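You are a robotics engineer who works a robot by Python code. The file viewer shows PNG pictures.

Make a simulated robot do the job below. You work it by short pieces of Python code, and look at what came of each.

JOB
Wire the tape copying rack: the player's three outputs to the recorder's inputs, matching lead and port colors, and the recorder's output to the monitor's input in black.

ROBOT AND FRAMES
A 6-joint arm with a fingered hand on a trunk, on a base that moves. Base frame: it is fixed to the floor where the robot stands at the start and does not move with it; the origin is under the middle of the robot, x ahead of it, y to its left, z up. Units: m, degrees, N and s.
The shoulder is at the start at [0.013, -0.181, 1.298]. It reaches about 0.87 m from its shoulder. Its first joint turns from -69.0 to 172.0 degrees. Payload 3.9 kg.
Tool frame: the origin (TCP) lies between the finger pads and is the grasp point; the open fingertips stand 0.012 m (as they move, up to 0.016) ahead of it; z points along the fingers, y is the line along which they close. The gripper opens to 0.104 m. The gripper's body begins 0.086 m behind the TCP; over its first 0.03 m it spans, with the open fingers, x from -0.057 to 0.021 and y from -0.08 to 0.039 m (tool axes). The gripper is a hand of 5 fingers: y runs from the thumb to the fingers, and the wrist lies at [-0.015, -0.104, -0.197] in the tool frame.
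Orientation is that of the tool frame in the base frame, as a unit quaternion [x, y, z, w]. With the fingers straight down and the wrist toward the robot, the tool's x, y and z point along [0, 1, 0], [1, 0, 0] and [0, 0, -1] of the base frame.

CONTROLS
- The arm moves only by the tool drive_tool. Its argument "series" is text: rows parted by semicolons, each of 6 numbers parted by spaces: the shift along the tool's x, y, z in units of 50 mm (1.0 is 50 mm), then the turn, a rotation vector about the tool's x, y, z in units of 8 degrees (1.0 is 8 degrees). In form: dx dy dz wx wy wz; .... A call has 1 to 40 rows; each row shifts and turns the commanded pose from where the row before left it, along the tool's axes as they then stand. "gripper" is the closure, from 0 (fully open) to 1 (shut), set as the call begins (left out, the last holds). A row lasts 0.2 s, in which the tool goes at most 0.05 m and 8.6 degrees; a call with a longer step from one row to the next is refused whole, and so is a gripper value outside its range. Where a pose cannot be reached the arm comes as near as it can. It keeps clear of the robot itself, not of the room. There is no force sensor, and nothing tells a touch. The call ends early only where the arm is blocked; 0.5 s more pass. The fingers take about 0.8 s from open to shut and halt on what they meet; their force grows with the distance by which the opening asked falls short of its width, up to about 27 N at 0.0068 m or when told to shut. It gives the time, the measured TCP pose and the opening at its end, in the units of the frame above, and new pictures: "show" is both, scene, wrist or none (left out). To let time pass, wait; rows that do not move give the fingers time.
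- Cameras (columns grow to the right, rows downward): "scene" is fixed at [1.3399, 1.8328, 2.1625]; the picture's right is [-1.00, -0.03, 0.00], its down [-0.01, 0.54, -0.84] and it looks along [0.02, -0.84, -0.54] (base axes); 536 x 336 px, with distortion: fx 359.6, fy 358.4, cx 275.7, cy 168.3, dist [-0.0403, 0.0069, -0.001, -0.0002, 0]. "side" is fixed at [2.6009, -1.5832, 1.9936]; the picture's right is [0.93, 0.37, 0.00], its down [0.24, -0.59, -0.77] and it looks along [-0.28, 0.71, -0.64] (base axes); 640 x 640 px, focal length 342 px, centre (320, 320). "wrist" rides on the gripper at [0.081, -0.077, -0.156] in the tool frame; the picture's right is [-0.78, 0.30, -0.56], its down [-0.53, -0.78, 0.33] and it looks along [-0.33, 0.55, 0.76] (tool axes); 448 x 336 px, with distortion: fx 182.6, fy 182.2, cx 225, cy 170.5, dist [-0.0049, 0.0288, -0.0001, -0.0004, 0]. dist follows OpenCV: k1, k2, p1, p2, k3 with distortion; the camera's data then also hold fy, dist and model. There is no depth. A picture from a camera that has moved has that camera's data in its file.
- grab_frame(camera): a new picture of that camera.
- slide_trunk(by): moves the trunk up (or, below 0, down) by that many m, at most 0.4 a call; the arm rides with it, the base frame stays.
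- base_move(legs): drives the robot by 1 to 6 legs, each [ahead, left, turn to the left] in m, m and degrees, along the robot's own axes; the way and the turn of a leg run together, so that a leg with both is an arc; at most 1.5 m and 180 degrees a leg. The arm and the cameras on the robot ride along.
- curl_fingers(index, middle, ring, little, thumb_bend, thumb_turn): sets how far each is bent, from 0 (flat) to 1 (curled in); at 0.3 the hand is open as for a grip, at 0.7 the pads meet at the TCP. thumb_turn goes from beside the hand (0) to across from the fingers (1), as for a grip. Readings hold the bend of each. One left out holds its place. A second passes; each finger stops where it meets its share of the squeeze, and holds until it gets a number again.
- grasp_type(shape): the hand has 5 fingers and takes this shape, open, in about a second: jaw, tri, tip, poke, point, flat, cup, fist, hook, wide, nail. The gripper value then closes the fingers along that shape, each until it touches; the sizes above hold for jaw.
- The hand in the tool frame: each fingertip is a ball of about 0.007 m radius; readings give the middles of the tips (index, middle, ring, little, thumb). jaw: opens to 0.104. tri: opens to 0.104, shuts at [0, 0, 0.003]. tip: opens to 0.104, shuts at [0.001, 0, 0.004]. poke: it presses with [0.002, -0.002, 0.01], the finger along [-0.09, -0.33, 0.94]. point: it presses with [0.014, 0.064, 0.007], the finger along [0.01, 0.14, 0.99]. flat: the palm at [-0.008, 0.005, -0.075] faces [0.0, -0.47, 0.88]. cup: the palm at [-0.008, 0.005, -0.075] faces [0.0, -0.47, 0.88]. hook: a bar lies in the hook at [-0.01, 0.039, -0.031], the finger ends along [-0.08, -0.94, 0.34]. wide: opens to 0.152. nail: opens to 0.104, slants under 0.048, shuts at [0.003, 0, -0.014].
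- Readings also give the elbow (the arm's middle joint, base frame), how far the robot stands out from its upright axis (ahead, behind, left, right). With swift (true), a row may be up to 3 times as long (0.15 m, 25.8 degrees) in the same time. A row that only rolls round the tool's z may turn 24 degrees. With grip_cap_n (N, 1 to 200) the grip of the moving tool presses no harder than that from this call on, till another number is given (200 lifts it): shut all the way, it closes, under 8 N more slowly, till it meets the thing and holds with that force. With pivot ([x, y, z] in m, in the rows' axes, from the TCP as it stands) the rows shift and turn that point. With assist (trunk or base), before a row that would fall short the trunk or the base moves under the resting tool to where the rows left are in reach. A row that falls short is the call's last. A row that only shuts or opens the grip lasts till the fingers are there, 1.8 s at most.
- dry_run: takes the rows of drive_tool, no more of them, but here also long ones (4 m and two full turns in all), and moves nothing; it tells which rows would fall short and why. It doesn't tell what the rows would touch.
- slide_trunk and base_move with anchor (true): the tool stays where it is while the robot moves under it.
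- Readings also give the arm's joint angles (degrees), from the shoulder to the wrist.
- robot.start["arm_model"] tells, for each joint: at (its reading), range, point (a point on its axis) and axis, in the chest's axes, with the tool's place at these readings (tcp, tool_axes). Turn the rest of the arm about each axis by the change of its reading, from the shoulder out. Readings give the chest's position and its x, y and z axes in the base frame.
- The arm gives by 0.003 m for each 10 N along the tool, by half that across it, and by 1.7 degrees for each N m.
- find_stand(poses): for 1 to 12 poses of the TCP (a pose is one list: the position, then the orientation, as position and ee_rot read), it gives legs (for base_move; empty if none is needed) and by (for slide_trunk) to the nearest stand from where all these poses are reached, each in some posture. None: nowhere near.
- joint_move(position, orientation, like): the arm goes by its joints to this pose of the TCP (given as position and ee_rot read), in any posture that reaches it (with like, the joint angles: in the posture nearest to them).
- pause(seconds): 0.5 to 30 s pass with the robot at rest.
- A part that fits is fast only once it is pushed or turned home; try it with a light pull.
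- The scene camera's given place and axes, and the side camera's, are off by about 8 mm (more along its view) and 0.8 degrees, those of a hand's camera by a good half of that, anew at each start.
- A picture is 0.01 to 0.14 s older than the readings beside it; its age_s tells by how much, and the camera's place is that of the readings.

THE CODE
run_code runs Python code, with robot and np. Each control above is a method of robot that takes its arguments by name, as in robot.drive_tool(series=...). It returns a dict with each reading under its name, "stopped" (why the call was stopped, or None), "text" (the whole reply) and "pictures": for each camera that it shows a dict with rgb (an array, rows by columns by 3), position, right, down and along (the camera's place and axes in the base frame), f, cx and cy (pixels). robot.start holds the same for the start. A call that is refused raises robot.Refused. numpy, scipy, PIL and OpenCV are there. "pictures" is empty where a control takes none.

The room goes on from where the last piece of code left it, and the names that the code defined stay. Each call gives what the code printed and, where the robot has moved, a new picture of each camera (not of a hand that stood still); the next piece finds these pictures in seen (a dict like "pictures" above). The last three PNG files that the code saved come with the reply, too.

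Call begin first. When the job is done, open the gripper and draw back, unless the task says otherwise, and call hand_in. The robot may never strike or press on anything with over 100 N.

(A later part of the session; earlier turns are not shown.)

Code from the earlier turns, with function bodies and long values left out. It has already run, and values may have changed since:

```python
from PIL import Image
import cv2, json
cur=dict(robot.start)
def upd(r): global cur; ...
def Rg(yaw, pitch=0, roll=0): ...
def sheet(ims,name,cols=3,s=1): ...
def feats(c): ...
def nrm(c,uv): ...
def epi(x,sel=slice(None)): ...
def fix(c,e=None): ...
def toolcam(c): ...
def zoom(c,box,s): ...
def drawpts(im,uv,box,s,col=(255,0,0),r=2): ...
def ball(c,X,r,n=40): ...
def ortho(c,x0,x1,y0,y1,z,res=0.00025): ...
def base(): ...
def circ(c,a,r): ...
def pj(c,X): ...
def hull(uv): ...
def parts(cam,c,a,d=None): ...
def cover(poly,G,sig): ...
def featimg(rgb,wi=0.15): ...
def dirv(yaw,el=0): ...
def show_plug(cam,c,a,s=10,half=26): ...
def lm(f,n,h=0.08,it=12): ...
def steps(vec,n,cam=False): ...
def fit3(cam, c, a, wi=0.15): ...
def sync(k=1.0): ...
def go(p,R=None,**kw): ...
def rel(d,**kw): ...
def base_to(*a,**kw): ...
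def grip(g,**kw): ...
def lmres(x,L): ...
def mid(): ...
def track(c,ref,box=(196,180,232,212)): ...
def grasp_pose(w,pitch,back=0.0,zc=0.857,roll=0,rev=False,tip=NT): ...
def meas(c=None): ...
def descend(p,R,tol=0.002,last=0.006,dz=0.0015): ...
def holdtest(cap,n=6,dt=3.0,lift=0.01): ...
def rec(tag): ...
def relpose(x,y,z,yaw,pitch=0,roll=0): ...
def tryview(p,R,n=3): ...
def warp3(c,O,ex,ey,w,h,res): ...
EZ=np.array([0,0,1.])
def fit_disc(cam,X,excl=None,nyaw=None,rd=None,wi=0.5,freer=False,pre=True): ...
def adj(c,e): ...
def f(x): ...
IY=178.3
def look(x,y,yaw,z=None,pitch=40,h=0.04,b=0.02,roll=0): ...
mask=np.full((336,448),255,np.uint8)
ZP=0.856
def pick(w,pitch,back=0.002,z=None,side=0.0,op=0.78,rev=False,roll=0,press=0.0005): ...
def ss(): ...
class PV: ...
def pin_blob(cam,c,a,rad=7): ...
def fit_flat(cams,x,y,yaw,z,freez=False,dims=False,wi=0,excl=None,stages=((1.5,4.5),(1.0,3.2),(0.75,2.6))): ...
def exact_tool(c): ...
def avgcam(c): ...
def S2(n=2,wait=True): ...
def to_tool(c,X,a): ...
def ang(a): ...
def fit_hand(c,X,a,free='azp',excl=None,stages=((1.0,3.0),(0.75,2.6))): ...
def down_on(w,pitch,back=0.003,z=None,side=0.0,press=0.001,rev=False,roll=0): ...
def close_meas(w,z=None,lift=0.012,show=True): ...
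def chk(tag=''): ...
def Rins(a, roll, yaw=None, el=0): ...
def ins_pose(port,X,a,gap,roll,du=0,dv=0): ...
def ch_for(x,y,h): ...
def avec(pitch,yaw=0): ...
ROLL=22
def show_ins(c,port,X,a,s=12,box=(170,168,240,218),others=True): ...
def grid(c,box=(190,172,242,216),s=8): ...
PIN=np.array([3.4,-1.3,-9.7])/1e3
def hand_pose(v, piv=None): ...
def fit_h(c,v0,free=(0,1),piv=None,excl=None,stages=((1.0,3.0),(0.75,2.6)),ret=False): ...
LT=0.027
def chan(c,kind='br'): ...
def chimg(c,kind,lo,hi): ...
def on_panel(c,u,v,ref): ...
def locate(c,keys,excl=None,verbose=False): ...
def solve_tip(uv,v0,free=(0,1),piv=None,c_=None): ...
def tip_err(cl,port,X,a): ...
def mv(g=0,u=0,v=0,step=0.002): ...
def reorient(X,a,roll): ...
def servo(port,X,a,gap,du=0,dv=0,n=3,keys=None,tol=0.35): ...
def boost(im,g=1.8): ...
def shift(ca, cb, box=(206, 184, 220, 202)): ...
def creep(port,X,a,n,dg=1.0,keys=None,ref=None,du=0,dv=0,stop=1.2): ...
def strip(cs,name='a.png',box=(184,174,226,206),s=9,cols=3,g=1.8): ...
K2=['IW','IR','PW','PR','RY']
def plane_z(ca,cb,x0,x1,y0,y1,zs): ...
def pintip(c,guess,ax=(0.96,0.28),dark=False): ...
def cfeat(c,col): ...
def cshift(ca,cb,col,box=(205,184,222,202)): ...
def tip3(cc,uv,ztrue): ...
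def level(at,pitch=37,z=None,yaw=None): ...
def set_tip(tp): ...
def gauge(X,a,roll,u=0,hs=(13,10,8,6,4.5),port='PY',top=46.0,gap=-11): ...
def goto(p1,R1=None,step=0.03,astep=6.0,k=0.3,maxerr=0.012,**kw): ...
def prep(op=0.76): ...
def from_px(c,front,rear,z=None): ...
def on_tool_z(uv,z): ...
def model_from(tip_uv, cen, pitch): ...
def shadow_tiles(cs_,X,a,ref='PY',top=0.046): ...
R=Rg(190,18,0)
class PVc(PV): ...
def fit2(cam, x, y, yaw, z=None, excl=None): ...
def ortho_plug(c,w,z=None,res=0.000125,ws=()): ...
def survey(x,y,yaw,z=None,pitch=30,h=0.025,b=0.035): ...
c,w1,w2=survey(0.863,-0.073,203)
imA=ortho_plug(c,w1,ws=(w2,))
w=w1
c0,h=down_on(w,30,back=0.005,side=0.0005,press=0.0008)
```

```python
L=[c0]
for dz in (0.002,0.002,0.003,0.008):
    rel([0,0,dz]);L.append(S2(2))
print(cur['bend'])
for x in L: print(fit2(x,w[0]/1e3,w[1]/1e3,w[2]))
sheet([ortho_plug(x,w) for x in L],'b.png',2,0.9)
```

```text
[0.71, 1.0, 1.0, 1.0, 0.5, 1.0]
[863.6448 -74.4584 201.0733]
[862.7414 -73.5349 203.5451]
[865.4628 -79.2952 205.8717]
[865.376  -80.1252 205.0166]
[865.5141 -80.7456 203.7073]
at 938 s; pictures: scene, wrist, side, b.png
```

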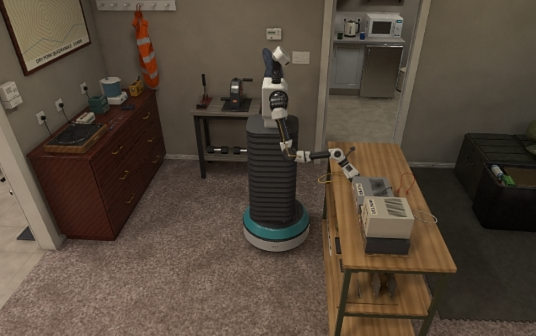

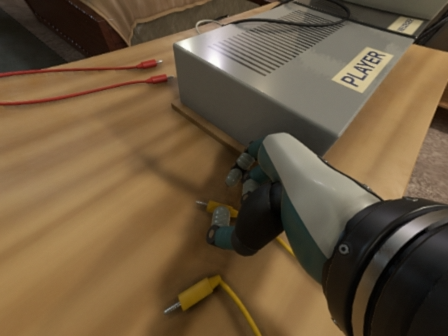

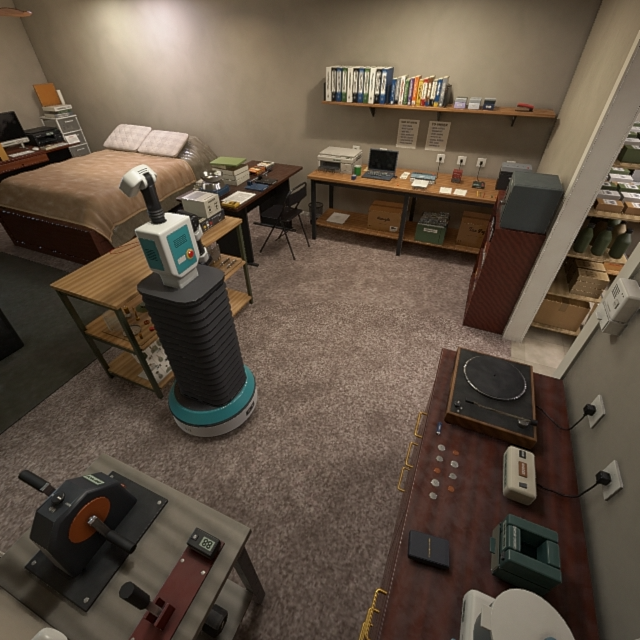

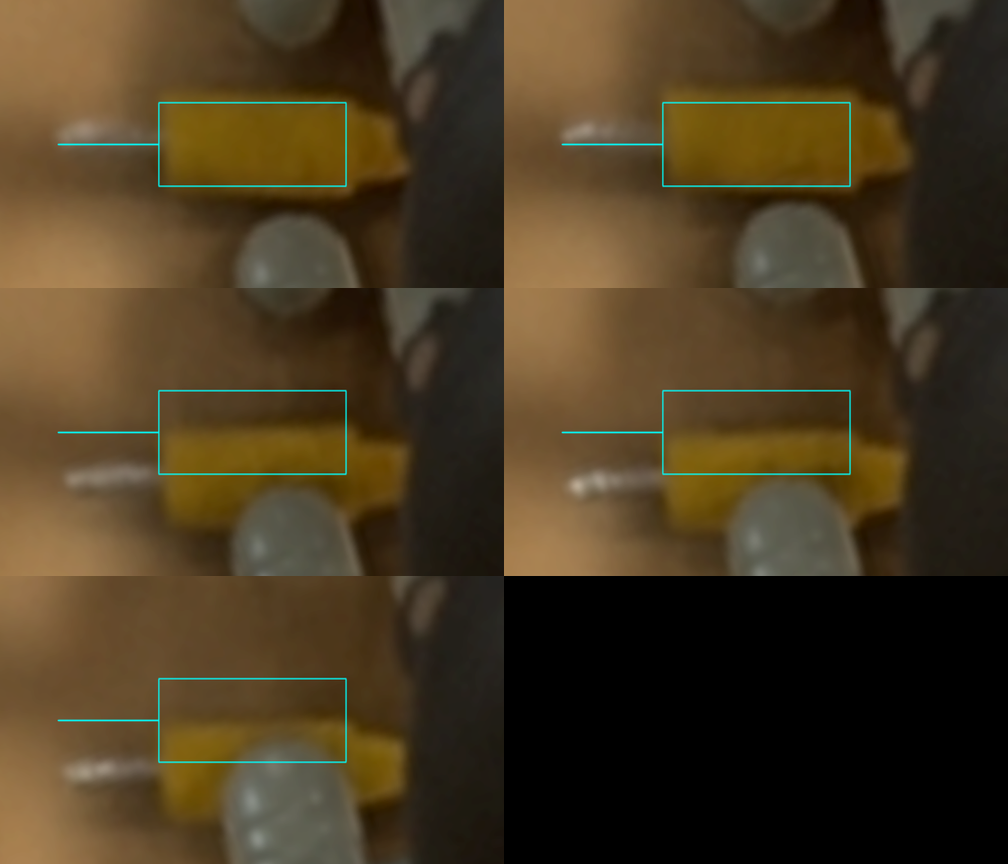

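```python
rel([0,0,0.02]);go([0.91,-0.12,0.91],Rg(235,30));base_to(1.42,-0.46)
c,w1,w2=survey(0.90,-0.152,249);imA=ortho_plug(c,w1,ws=(w2,));w=(w1+w2)/2
c0,h=down_on(w,30,back=0.005,side=0.0005,press=0.0008)
sheet([imA,ortho_plug(c0,w),boost(grid(c0,(190,176,246,208),10),1.4)],'b.png',2)
```

```text
base [1.4176, -0.461, 179.5] tcp [0.9346, -0.0782, 0.9104]
chroma [ 898.9372 -150.3265  244.938 ] shade [ 897.6281 -150.4631  248.0565]
down, err 0.001
pitch 30 tip z above axis 0.003
at 950 s; pictures: scene, wrist, side, b.png
```

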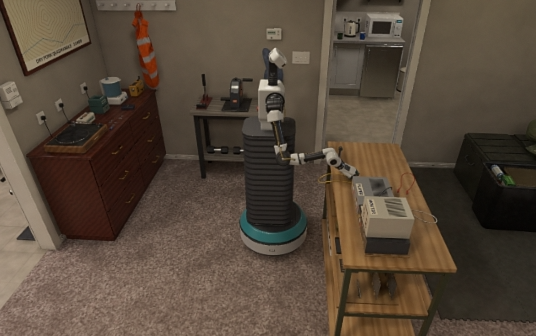

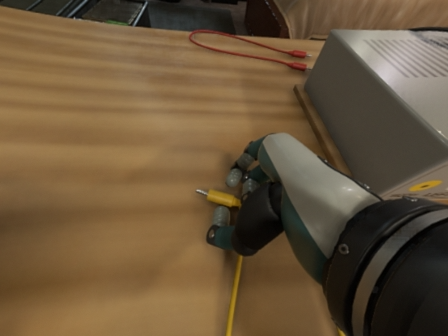

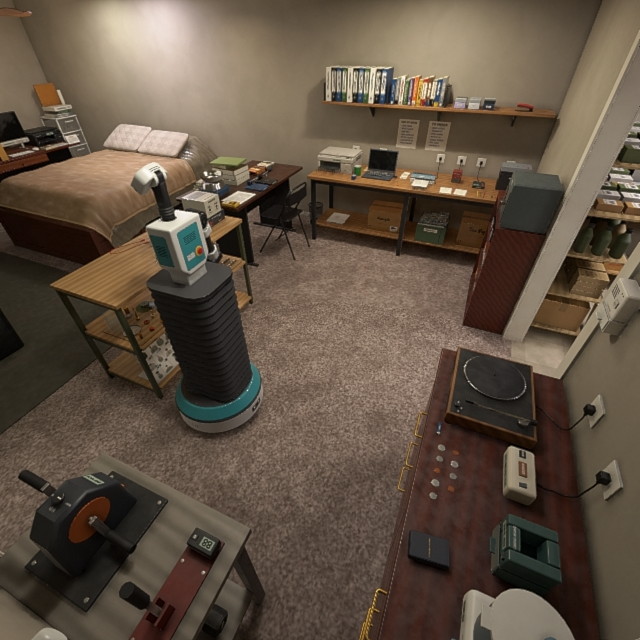

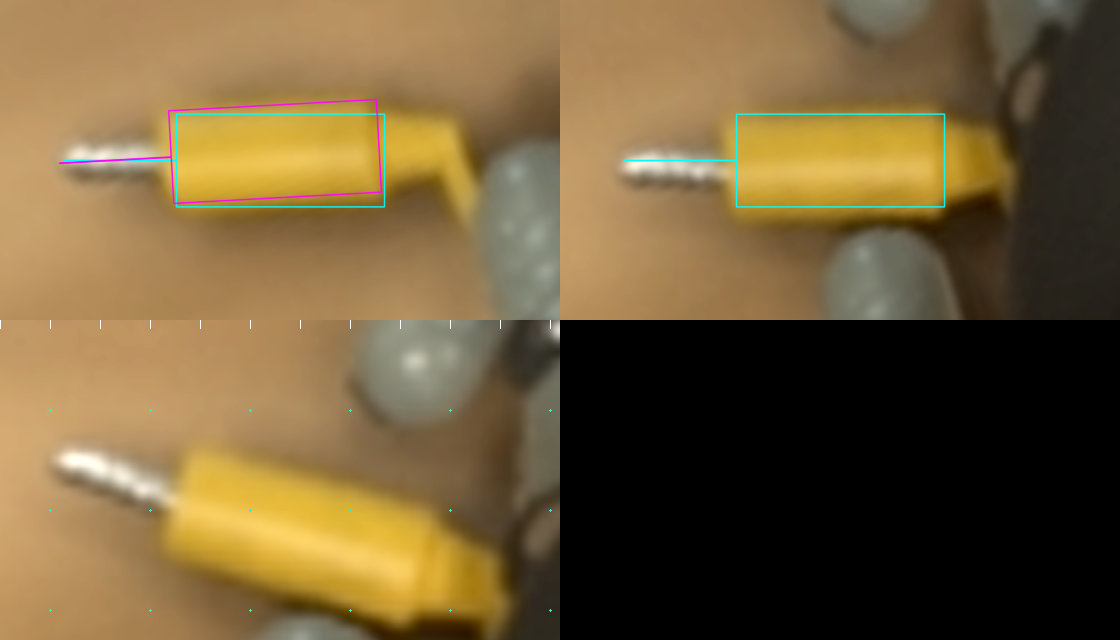

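```python
def close2(lift=0.012):
    c0=S2(2,False);grip(1.0,grip_cap_n=5);upd(robot.pause(seconds=1));c1=S2(3);w1=cur['gripper_width']
    rel([0,0,lift]);upd(robot.pause(seconds=1));c2=S2(3);print('width',w1,cur['gripper_width'],cur['fingertips'][0],cur['fingertips'][4])
    return c0,c1,c2
Gc=close2()
X0,a0=to_tool(Gc[0],np.r_[w[:2]/1e3,ZP],dirv(w[2]));print(X0*1e3,ang(a0))
def grid2(c,X=None,a=None,box=(190,176,246,208),s=10,g=1.3):
    im=boost(grid(c,box,s),g).copy()
    if X is not None:
        for pp in parts(toolcam(c),X,a)[:2]: cv2.polylines(im,[np.round((pp-box[:2])*s*16).astype(np.int32)],True,(0,255,255),1,cv2.LINE_AA,4)
    return im
sheet([grid2(x,g=1.0) for x in Gc]+[grid2(Gc[2],X0*[1,0,1]+[0,-0.0015,0],a0,g=1.0)],'b.png',2)
```

```text
width 0.0068 0.0068 [0.0037, 0.0089, -0.0135] [0.0032, -0.013, -0.0155]
[ 5.5549 -0.7459 -9.4035] (np.float64(29.97), np.float64(-0.06))
at 957 s; pictures: scene, wrist, side, b.png
```

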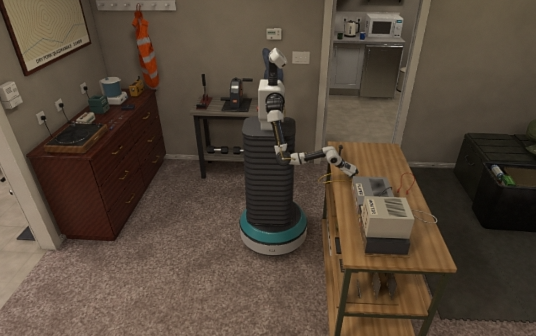

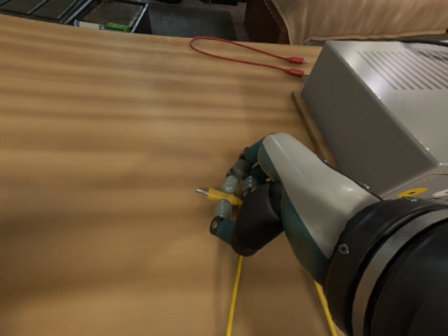

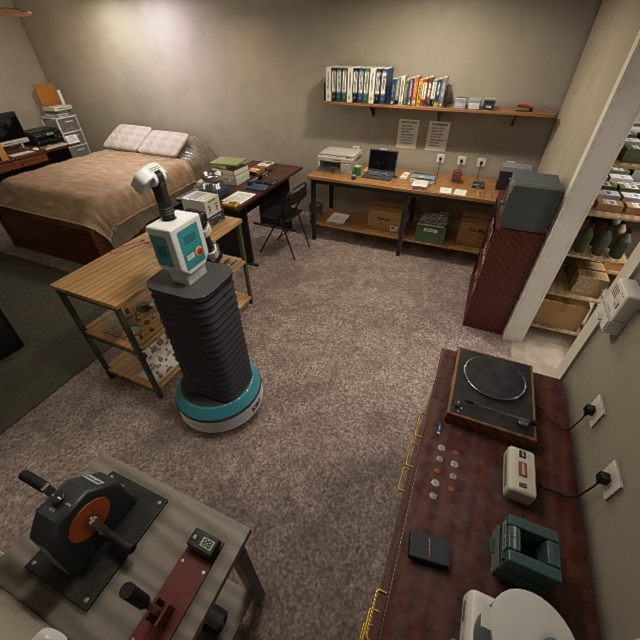

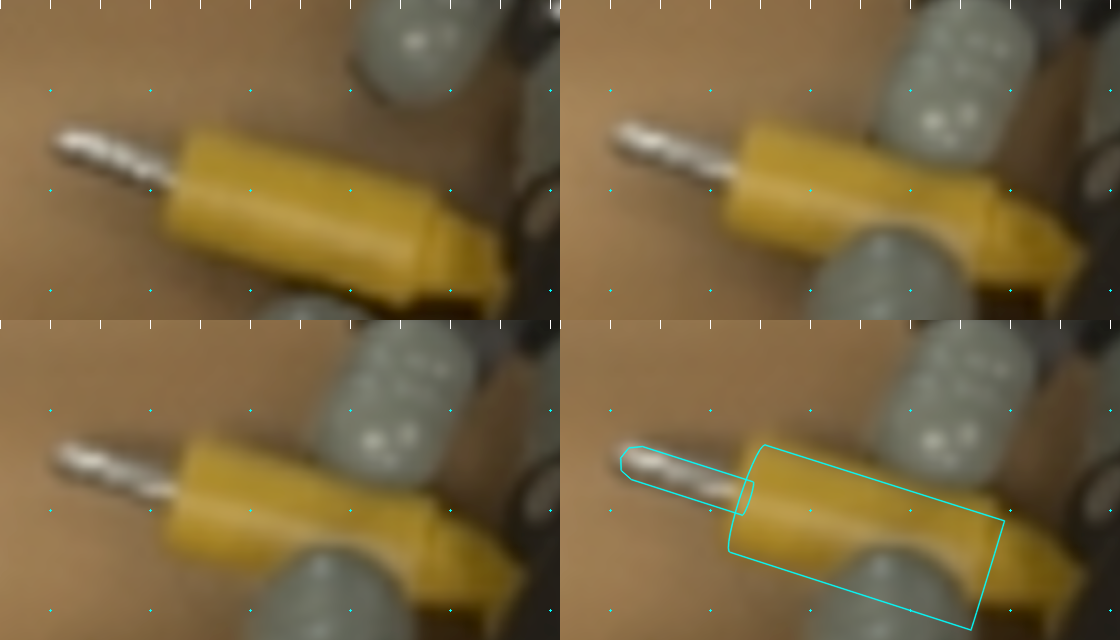

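```python
XT=X0*[1,0,1]+[0,-0.0012,0];aT=a0.copy();T=[]
R=Rg(215,30,0);go(np.array([0.93,-0.10,0.90])-R@PIN,R,step=0.006,astep=2.5);chk()
base_to(1.47,-0.46)
R=Rg(190,30,10);go(np.array([0.98,-0.02,0.92])-R@PIN,R,step=0.006,astep=2.5);chk()
base_to(1.47,-0.29);chk()
p,R=ins_pose('PY',XT,aT,0.025,ROLL,dv=0.03);go(p,R,step=0.006,astep=2.5);cw0=chk()
p,R=ins_pose('PY',XT,aT,0.02,ROLL,dv=0.07);go(p,R,step=0.006,astep=2.5)
GA=gauge(XT,aT,ROLL,hs=(12,10,8,7,6,5),gap=-10)
sheet(shadow_tiles(GA,XT,aT),'a.png',7)
sheet([grid2(x,s=7,g=1.2) for x in T+[GA[0],GA[-1]]],'b.png',3)
```

```text
960.8 0.0064
base [1.4733, -0.4566, 179.8] tcp [0.9827, -0.0967, 0.891]
 966.8 0.0056
base [1.4697, -0.2936, 179.8] tcp [0.9747, 0.1475, 0.9093]
 970.2 0.0056
 972.9 0.0057
at 984 s; pictures: scene, wrist, side, a.png, b.png
```

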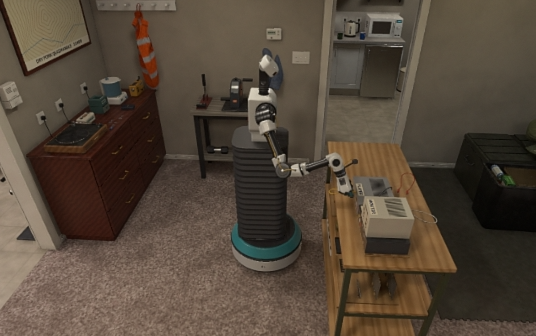

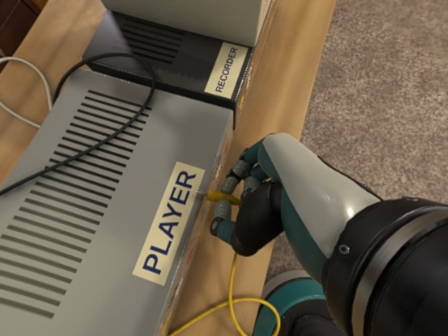

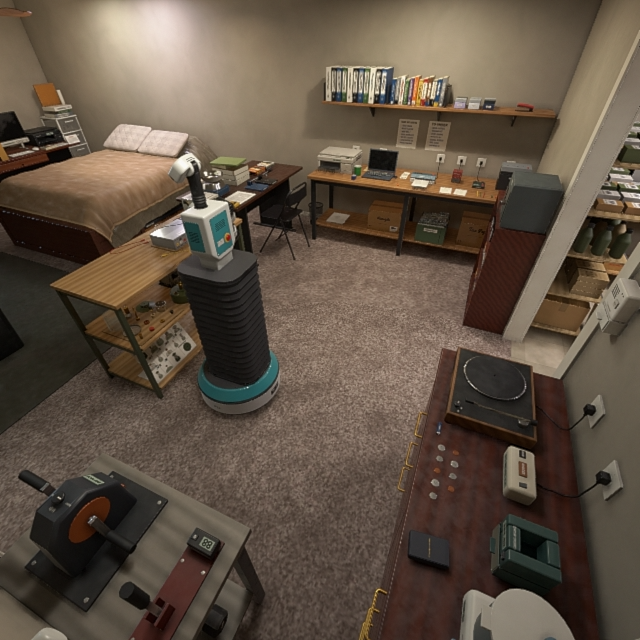

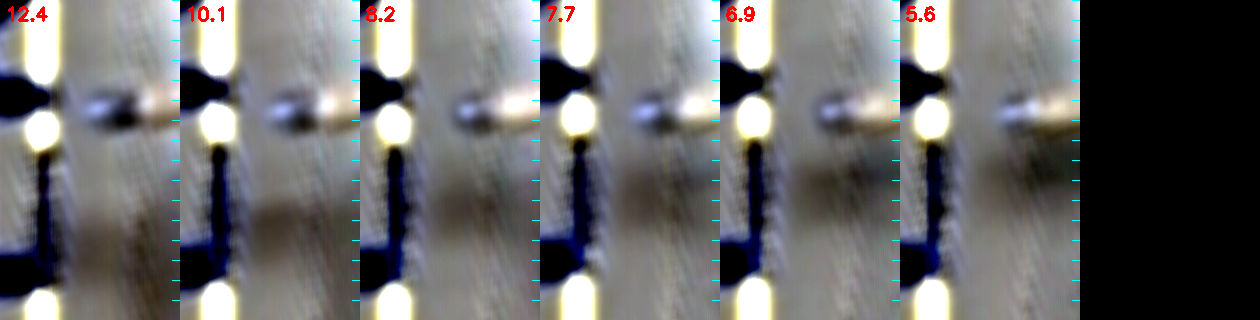

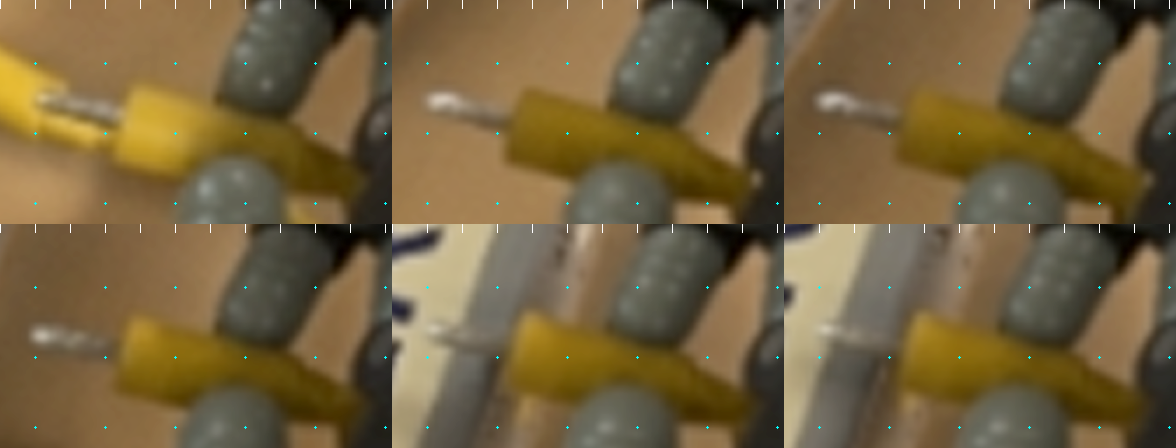

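```python
def update_tip(GA,X,a,uv,dh,cen=None):
    tps=[]
    for cc in GA:
        p,R=exact_tool(cc);tps.append(tip3(cc,uv,(p+R@(X+a*LT))[2]+dh/1e3))
    tp=np.mean(tps,0);cen=X if cen is None else cen;a2=(tp-cen)/np.linalg.norm(tp-cen)
    print('tip',tp*1e3,'len',np.linalg.norm(tp-cen)*1e3,ang(a2));return tp-a2*LT,a2
XT,aT=update_tip(GA,XT,aT,(195.1,191.8),0.3)
mv(0,0,5);mv(28,step=0.005)
p,R=ins_pose('PY',XT,aT,0.016,ROLL);go(p,R,step=0.005,astep=2,k=0);cw=S2(3)
cl=servo('PY',XT,aT,7,n=1);cl=servo('PY',XT,aT,2.5,keys=K2)
sheet([grid2(cw,XT,aT),boost(show_ins(cl,'PY',XT,aT,s=10,box=(180,176,236,208)),1.4)],'a.png',2)
```

```text
tip [28.7337 -3.7563  4.7699] len 27.28875588878883 (np.float64(31.44), np.float64(-5.38))
tip gap,u,v [17.14 -0.67  0.64]
tip gap,u,v [7.08 0.39 0.05]
tip gap,u,v [ 7.11  0.41 -0.08]
tip gap,u,v [2.51 0.56 0.3 ]
tip gap,u,v [2.68 0.56 0.54]
tip gap,u,v [ 2.14 -0.73 -0.79]
at 996 s; pictures: scene, wrist, side, a.png
```

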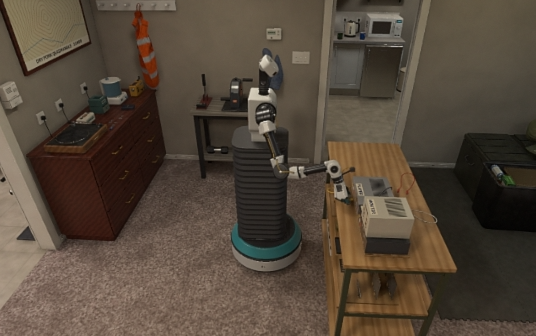

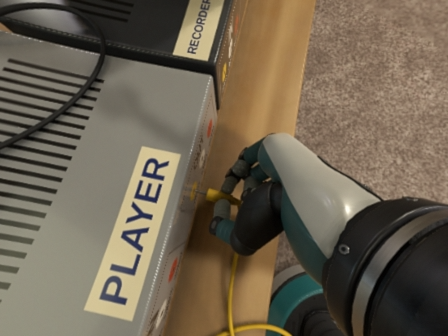

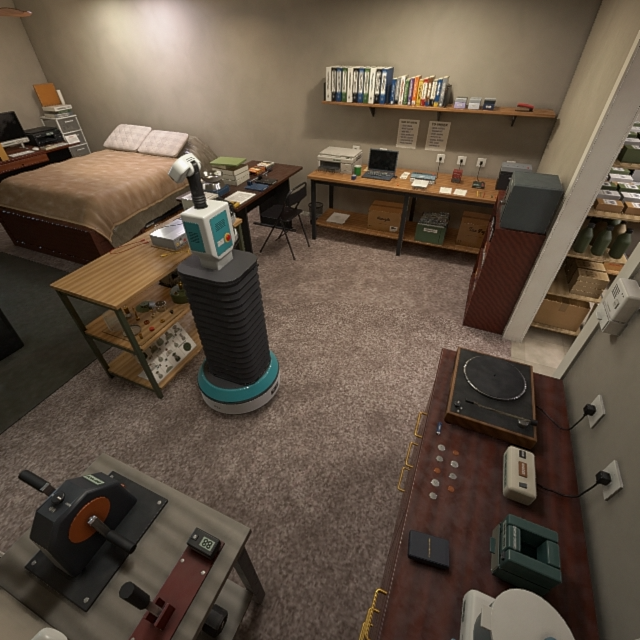

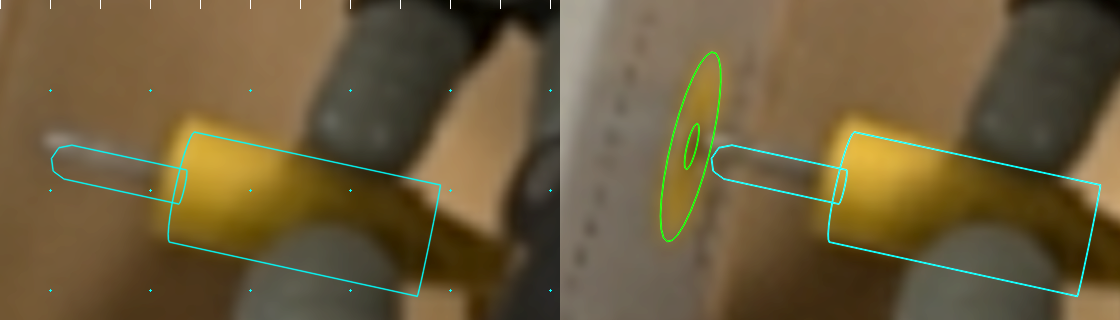

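```python
def retip(cc,X,a,uv,dv):
    p,R=exact_tool(cc);tp=tip3(cc,uv,(p+R@(X+a*LT))[2]+dv/1e3);cen=X+a*(-0.004);a2=(tp-cen)/np.linalg.norm(tp-cen);print('tip',(tp*1e3).round(2),ang(a2));return tp-a2*LT,a2
XT,aT=retip(cl,XT,aT,(194.9,190.2),1.2)
def probe(port,X,a,dv,col,keys,du=0,deep=-2.6,lim=0.35,ref=None,start=1.3):
    out=[];cl=locate(S2(2),keys);e=tip_err(cl,port,X,a)
    if e[0]<0.7: mv(2.0-e[0]);cl=locate(S2(2),keys);e=tip_err(cl,port,X,a)
    ref=ref or cl
    for i in range(3):
        d=np.array([start,du,dv])-e
        if np.abs(d[1:]).max()<0.45 and i>0:break
        mv(*(d*[1,0.8,0.8]));cl=locate(S2(2),keys);e=tip_err(cl,port,X,a)
    for i in range(8):
        mv(-0.7,0.4*(du-e[1]),0.4*(dv-e[2]));cl=locate(S2(2),keys);e=tip_err(cl,port,X,a);sh=cshift(ref,cl,col,BOX);out.append(cl)
        print('  hand',e.round(2),'plug back,side',sh.round(2))
        if sh[0]>lim: return False,out
        if e[0]<deep: return True,out
    return False,out
BOX=(203,183,221,202)
ok,out=probe('PY',XT,aT,0,'Y',K2);print(ok);strip(out,cols=4,s=7)
```

```text
tip [30.   -2.87  3.59] (np.float64(28.4), np.float64(-3.68))
  hand [0.37 0.07 0.44] plug back,side [ 0.57 -0.72]
False
at 998 s; pictures: scene, wrist, side, a.png
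```

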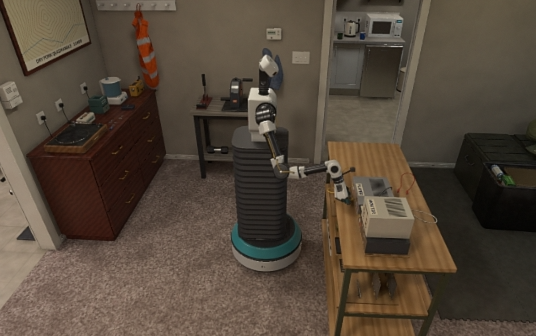

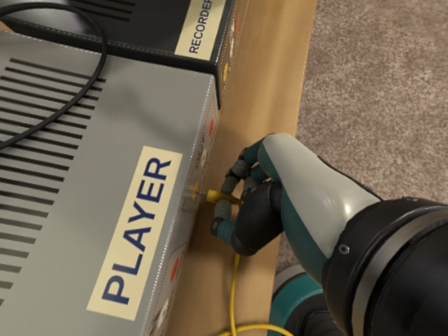

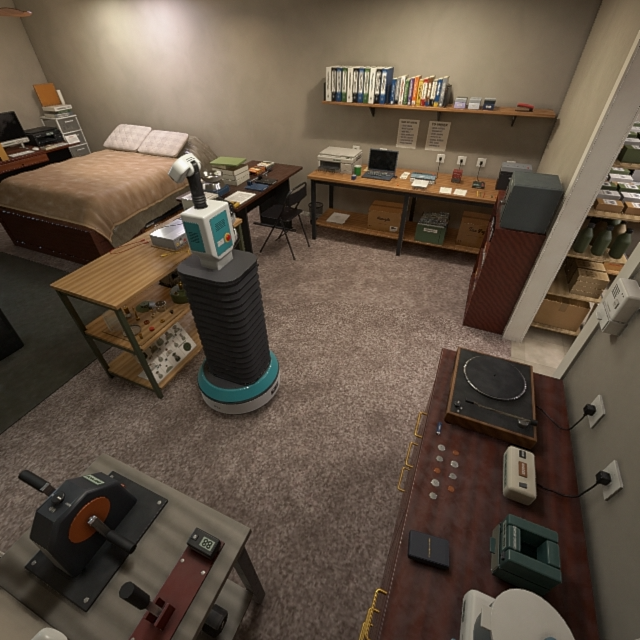

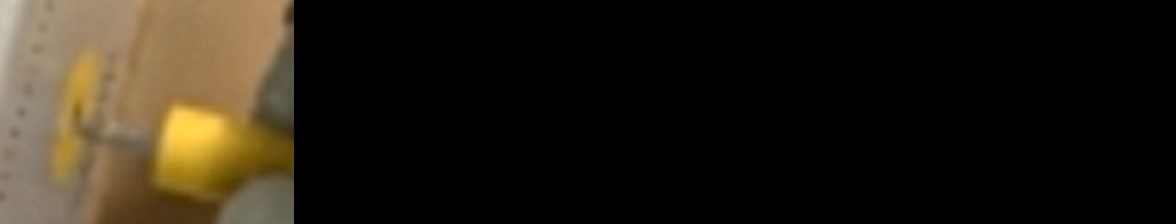

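```python
mv(2.5);r_=S2(1);L=[]
for i in range(16):
    upd(robot.pause(seconds=0.7));cc=S2(1,False);L.append(cc);print(cur['time'],cshift(r_,cc,'Y',BOX).round(2),cur['gripper_width'],cur['fingertips'][0],cur['fingertips'][4])
```

```text
1000.1 [0.22 0.48] 0.0051 [0.0045, 0.0087, -0.0136] [0.0023, -0.0136, -0.0144]
1000.8 [0.24 0.43] 0.0051 [0.0045, 0.0087, -0.0136] [0.0023, -0.0136, -0.0144]
1001.5 [0.18 0.47] 0.0051 [0.0045, 0.0087, -0.0136] [0.0023, -0.0136, -0.0144]
1002.2 [0.19 0.42] 0.0051 [0.0045, 0.0087, -0.0136] [0.0023, -0.0136, -0.0144]
1002.9 [0.16 0.52] 0.0051 [0.0045, 0.0087, -0.0136] [0.0023, -0.0136, -0.0144]
1003.6 [0.22 0.48] 0.0051 [0.0045, 0.0087, -0.0136] [0.0023, -0.0136, -0.0144]
1004.3 [0.18 0.47] 0.0051 [0.0045, 0.0087, -0.0136] [0.0023, -0.0136, -0.0144]
1005.0 [0.22 0.48] 0.0051 [0.0045, 0.0087, -0.0136] [0.0023, -0.0136, -0.0144]
1005.7 [0.22 0.48] 0.0051 [0.0045, 0.0087, -0.0136] [0.0023, -0.0136, -0.0144]
1006.4 [0.21 0.53] 0.0051 [0.0045, 0.0087, -0.0136] [0.0023, -0.0136, -0.0144]
1007.1 [0.22 0.48] 0.0051 [0.0045, 0.0087, -0.0136] [0.0023, -0.0136, -0.0144]
1007.8 [0.22 0.48] 0.0051 [0.0045, 0.0087, -0.0136] [0.0023, -0.0136, -0.0144]
1008.5 [0.22 0.48] 0.0051 [0.0045, 0.0087, -0.0136] [0.0023, -0.0136, -0.0144]
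1009.2 [0.21 0.53] 0.0051 [0.0045, 0.0087, -0.0136] [0.0023, -0.0136, -0.0144]
1009.9 [0.16 0.52] 0.0051 [0.0045, 0.0087, -0.0136] [0.0023, -0.0136, -0.0144]
1010.6 [0.18 0.47] 0.0051 [0.0045, 0.0087, -0.0136] [0.0023, -0.0136, -0.0144]
at 1011 s; pictures: scene, wrist, side
```

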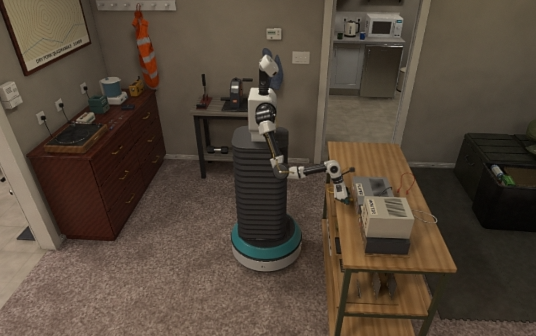

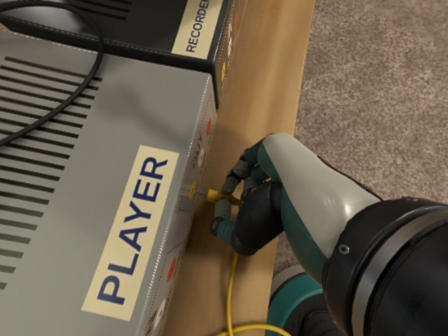

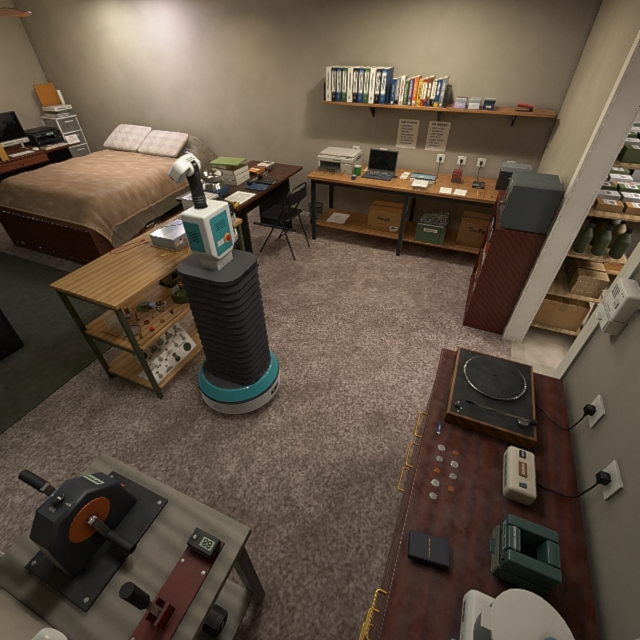

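```python
Xg,ag=update_tip(GA,X0*[1,0,1]+[0,-0.0012,0],a0,(195.1,191.8),0.3);REFG=GA[-1]
for x in (GA[0],GA[2],cw0,cw,cl,out[-1],L[-1]): print(cshift(REFG,x,'Y',BOX).round(2))
def model_now(cc,col):
    sh=cshift(REFG,cc,col,BOX);tp=Xg+ag*LT+np.array([0,sh[1]*1.85/0.9,0])/1e3-ag*sh[0]/1e3*0.0
    return tp-ag*LT,ag,sh
cc=S2(3);X_,a_,sh=model_now(cc,'Y');print(sh)
sheet([grid2(x,*model_now(x,'Y')[:2],g=1.5) for x in (cw0,cw,out[-1],cc)],'a.png',2)
```

```text
tip [28.7337 -3.7563  4.7699] len 27.28875588878883 (np.float64(31.44), np.float64(-5.38))
[0.19 0.06]
[0. 0.]
[ 0.18 -0.26]
[-0.98 -0.03]
[-1.    0.23]
[-0.27 -0.34]
[-0.31  0.17]
[-0.248  0.136]
at 1011 s; pictures: scene, wrist, side, a.png
```

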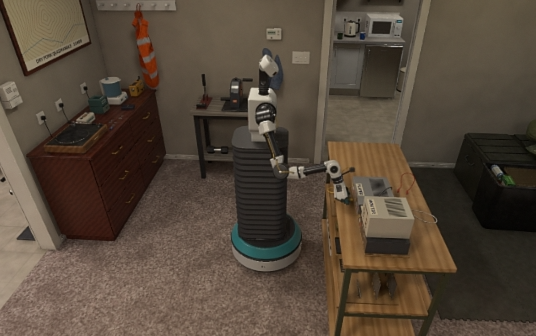

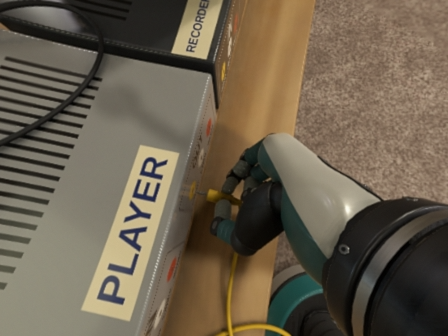

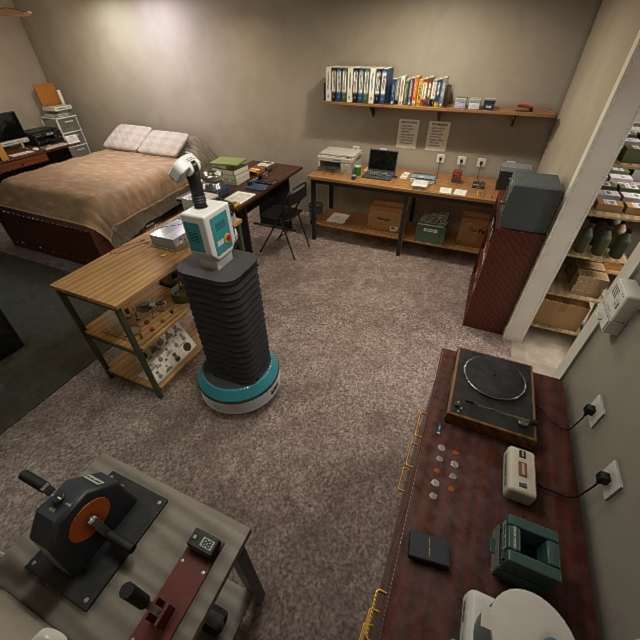

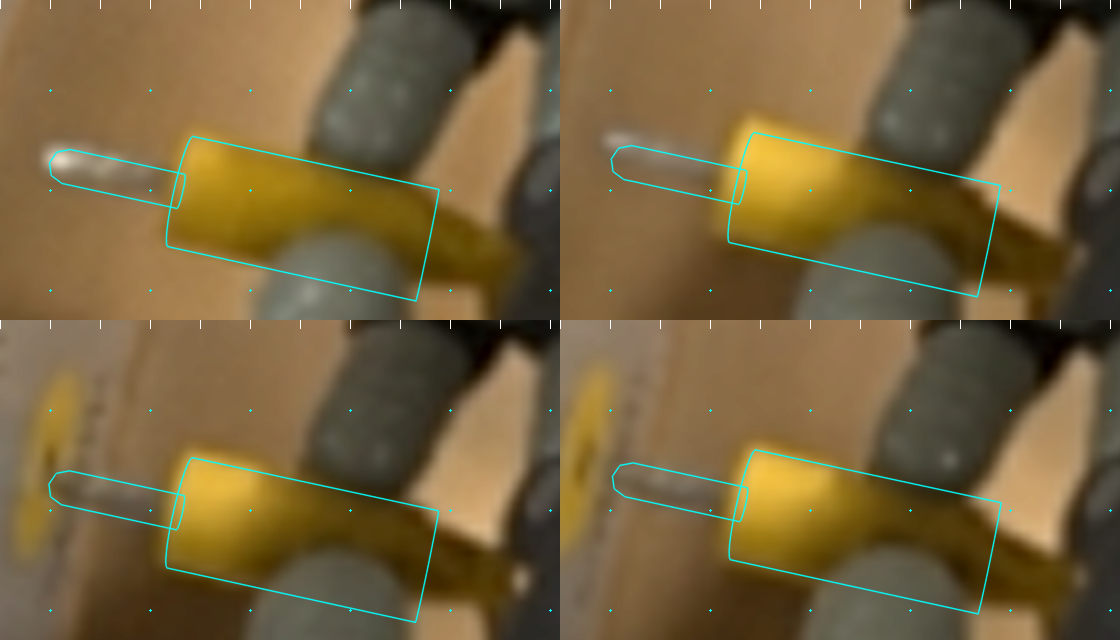

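```python
XT,aT=X_,a_
def thumb(ca,cb):
    s=20;box=(212,198,236,222);f=lambda c:cv2.GaussianBlur(c['rgb'].astype(np.float32),(0,0),0.6)
    za=zoom(dict(rgb=f(ca)),box,s);zb=zoom(dict(rgb=f(cb)),(box[0]-4,box[1]-4,box[2]+4,box[3]+4),s)
    m=cv2.matchTemplate(zb,za,cv2.TM_CCOEFF_NORMED);j,i=np.unravel_index(m.argmax(),m.shape);return np.array([i/s-4,j/s-4])
def probe(port,X,a,dv,col,keys,du=0,deep=-2.6,lim=0.4,ref=None,start=1.3):
    out=[];cl=locate(S2(2),keys);e=tip_err(cl,port,X,a)
    if e[0]<0.7: mv(2.0-e[0]);cl=locate(S2(2),keys);e=tip_err(cl,port,X,a)
    ref=ref or cl
    for i in range(3):
        d=np.array([start,du,dv])-e
        if np.abs(d[1:]).max()<0.5 and i>0:break
        mv(*(d*[1,0.7,0.7]));cl=locate(S2(2),keys);e=tip_err(cl,port,X,a);out.append(cl)
        print('  pre ',e.round(2),'plug',cshift(ref,cl,col,BOX).round(2),'thumb',thumb(ref,cl).round(2))
    for i in range(8):
        mv(-0.8,0.4*(du-e[1]),0.4*(dv-e[2]));cl=locate(S2(2),keys);e=tip_err(cl,port,X,a);sh=cshift(ref,cl,col,BOX);out.append(cl)
        print('  hand',e.round(2),'plug',sh.round(2),'thumb',thumb(ref,cl).round(2))
        if sh[0]>lim and e[0]<0.3: return False,out
        if e[0]<deep: return True,out
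    return False,out
ok,out=probe('PY',XT,aT,0,'Y',K2);print(ok);strip(out[-8:],cols=4,s=7)
```

```text
pre  [ 1.47 -1.06 -1.16] plug [-0.08 -0.08] thumb [0.   0.05]
  pre  [1.67 0.5  0.65] plug [-0.16 -0.15] thumb [0.   0.15]
  pre  [ 0.95 -0.78  0.66] plug [-0.13 -0.09] thumb [0.  0.1]
  hand [0.09 0.17 0.49] plug [-0.08 -0.08] thumb [0.  0.1]
  hand [-0.47 -0.79 -0.47] plug [-0.03 -0.06] thumb [0.05 0.05]
  hand [-1.8  -0.66  0.22] plug [-0.08 -0.08] thumb [0.05 0.1 ]
  hand [-2.17  0.2   0.23] plug [-0.02 -0.47] thumb [0.15 0.15]
  hand [-2.46  0.2  -0.09] plug [ 0.11 -0.54] thumb [0.2  0.15]
  hand [-3.37  0.16  0.14] plug [ 0.07 -0.6 ] thumb [0.3 0.2]
True
at 1021 s; pictures: scene, wrist, side, a.png
```

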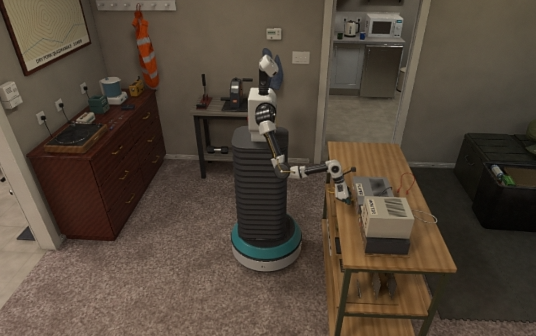

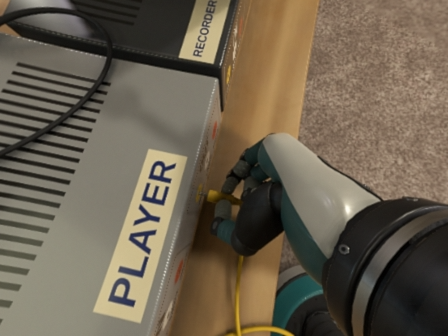

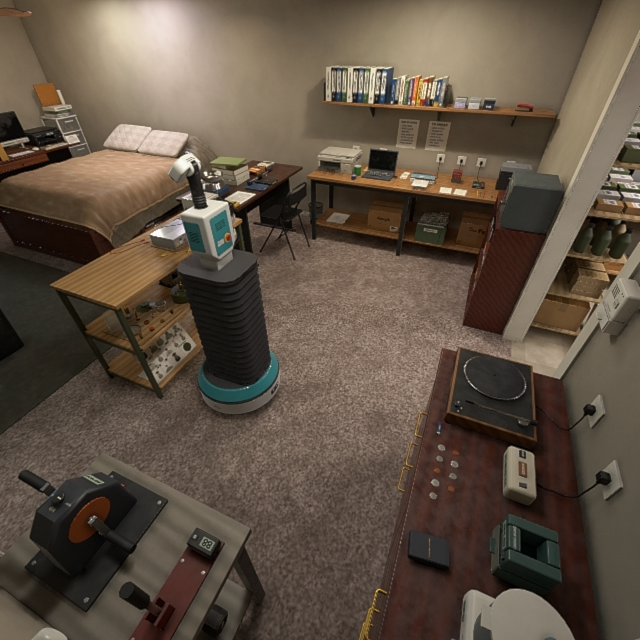

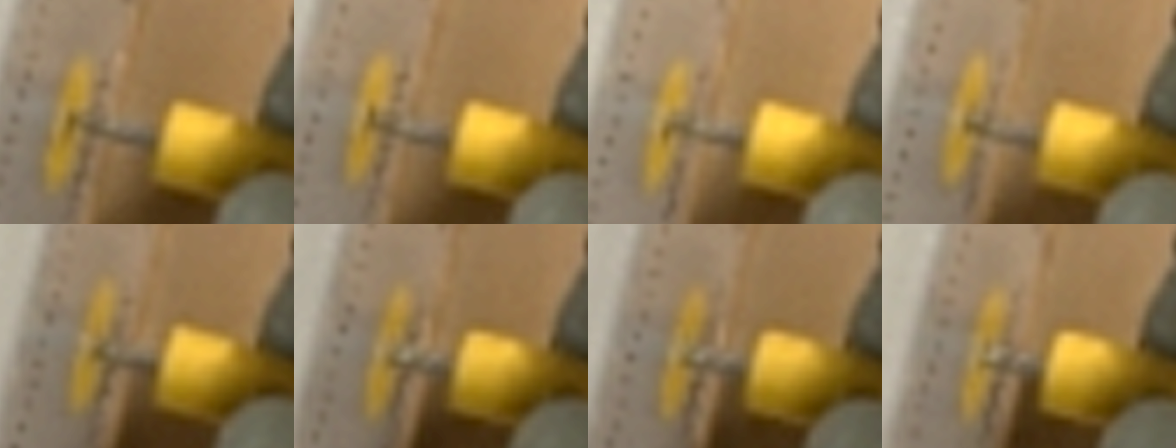

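```python
refp=out[3]
def push_in(port,X,a,col,keys,ref,du=0,dv=0,dg=1.5,to=-15,lim=0.9,n=12):
    out=[];e=tip_err(locate(S2(1),keys),port,X,a)
    for i in range(n):
        mv(-dg,np.clip(0.35*(du-e[1]),-.4,.4),np.clip(0.25*(dv-e[2]),-.3,.3));cr=S2(2)
        try: cl=locate(cr,keys)
        except Exception: cl=cr
        e=tip_err(cl,port,X,a);sh=cshift(ref,cl,col,BOX);out.append(cl)
        print('  hand',e.round(2),'raw',tip_err(cr,port,X,a).round(1),'plug',sh.round(2),'thumb',thumb(ref,cl).round(2),cur['gripper_width'])
        if sh[0]>lim or e[0]<to: break
    return out
out=push_in('PY',XT,aT,'Y',K2,refp,du=-0.5);strip(out[-8:],cols=4,s=7,box=(190,174,232,206))
```

```text
hand [-4.73  0.28  0.56] raw [-5.   0.1  0.8] plug [ 0.07 -0.6 ] thumb [0.45 0.2 ] 0.0053
  hand [-6.09  0.32  0.78] raw [-7.7 -0.3  0.4] plug [ 0.65 -0.44] thumb [0.45 0.25] 0.0053
  hand [-7.31 -0.6   0.68] raw [-7.6  0.1  0.7] plug [ 1.26 -0.05] thumb [0.5 0.5] 0.0053
at 1025 s; pictures: scene, wrist, side, a.png
```

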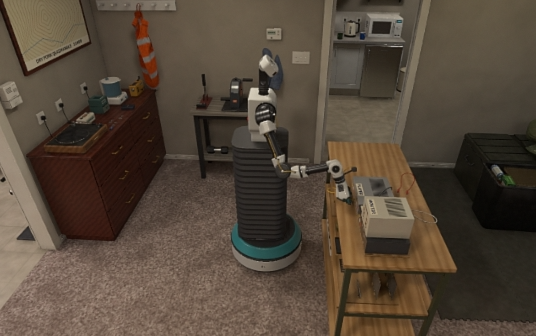

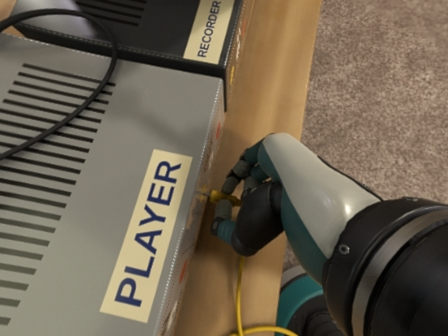

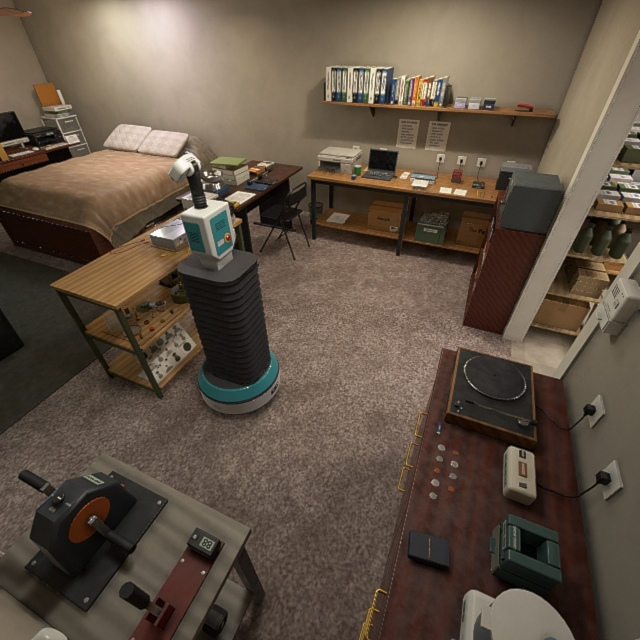

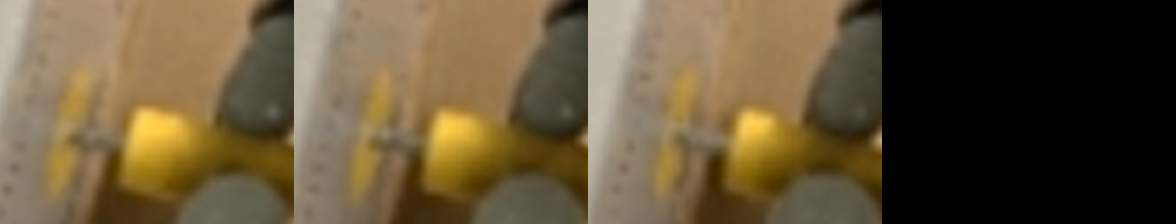

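```python
grip(1.0,grip_cap_n=14);refp2=S2(2);print(cshift(refp,refp2,'Y',BOX),cur['gripper_width'])
out=push_in('PY',XT,aT,'Y',K2,refp2,du=-0.5,dv=0.7,dg=1.2,lim=1.5,to=-16);strip(([refp2]+out)[-8:],cols=4,s=7,box=(190,174,232,206))
```

```text
[1.592 0.256] 0.0041
  hand [-8.7  -0.98  0.35] raw [-9.8 -1.   1. ] plug [ 0.01 -0.05] thumb [-0.05 -0.05] 0.0041
  hand [-9.62 -0.29 -0.  ] raw [-10.5  -0.7   0.9] plug [ 0.2  -0.15] thumb [ 0.05 -0.05] 0.004
  hand [-9.88 -0.36  0.08] raw [-10.7  -0.7   0.8] plug [ 0.31 -0.17] thumb [ 0.05 -0.05] 0.004
  hand [-10.24  -0.17   0.41] raw [-11.4  -0.1   0.4] plug [ 0.43 -0.03] thumb [ 0.05 -0.1 ] 0.004
  hand [-10.94  -0.21  -0.08] raw [-11.9  -0.5   0.9] plug [0.46 0.03] thumb [ 0.1 -0.2] 0.004
  hand [-11.55   0.26   1.11] raw [-12.6  -0.5   0.7] plug [ 0.52 -0.  ] thumb [ 0.2  -0.15] 0.0041
  hand [-13.59  -0.06   0.89] raw [-14.2  -0.5   1.6] plug [0.85 0.66] thumb [-0.85 -0.15] 0.004
  hand [-13.65   0.11   0.97] raw [-14.2  -0.4   1.6] plug [1.04 0.72] thumb [-0.9 -0.1] 0.0041
  hand [-15.07  -0.69  -0.55] raw [-15.8  -0.    1.5] plug [1.49 0.96] thumb [-0.85 -0.25] 0.0041
!! pose error [0.0051 0.001  0.0009]
  hand [-15.61  -0.34   0.31] raw [-16.4  -0.    0.8] plug [2.51 1.2 ] thumb [-0.7  -0.15] 0.0043
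at 1036 s; pictures: scene, wrist, side, a.png
```

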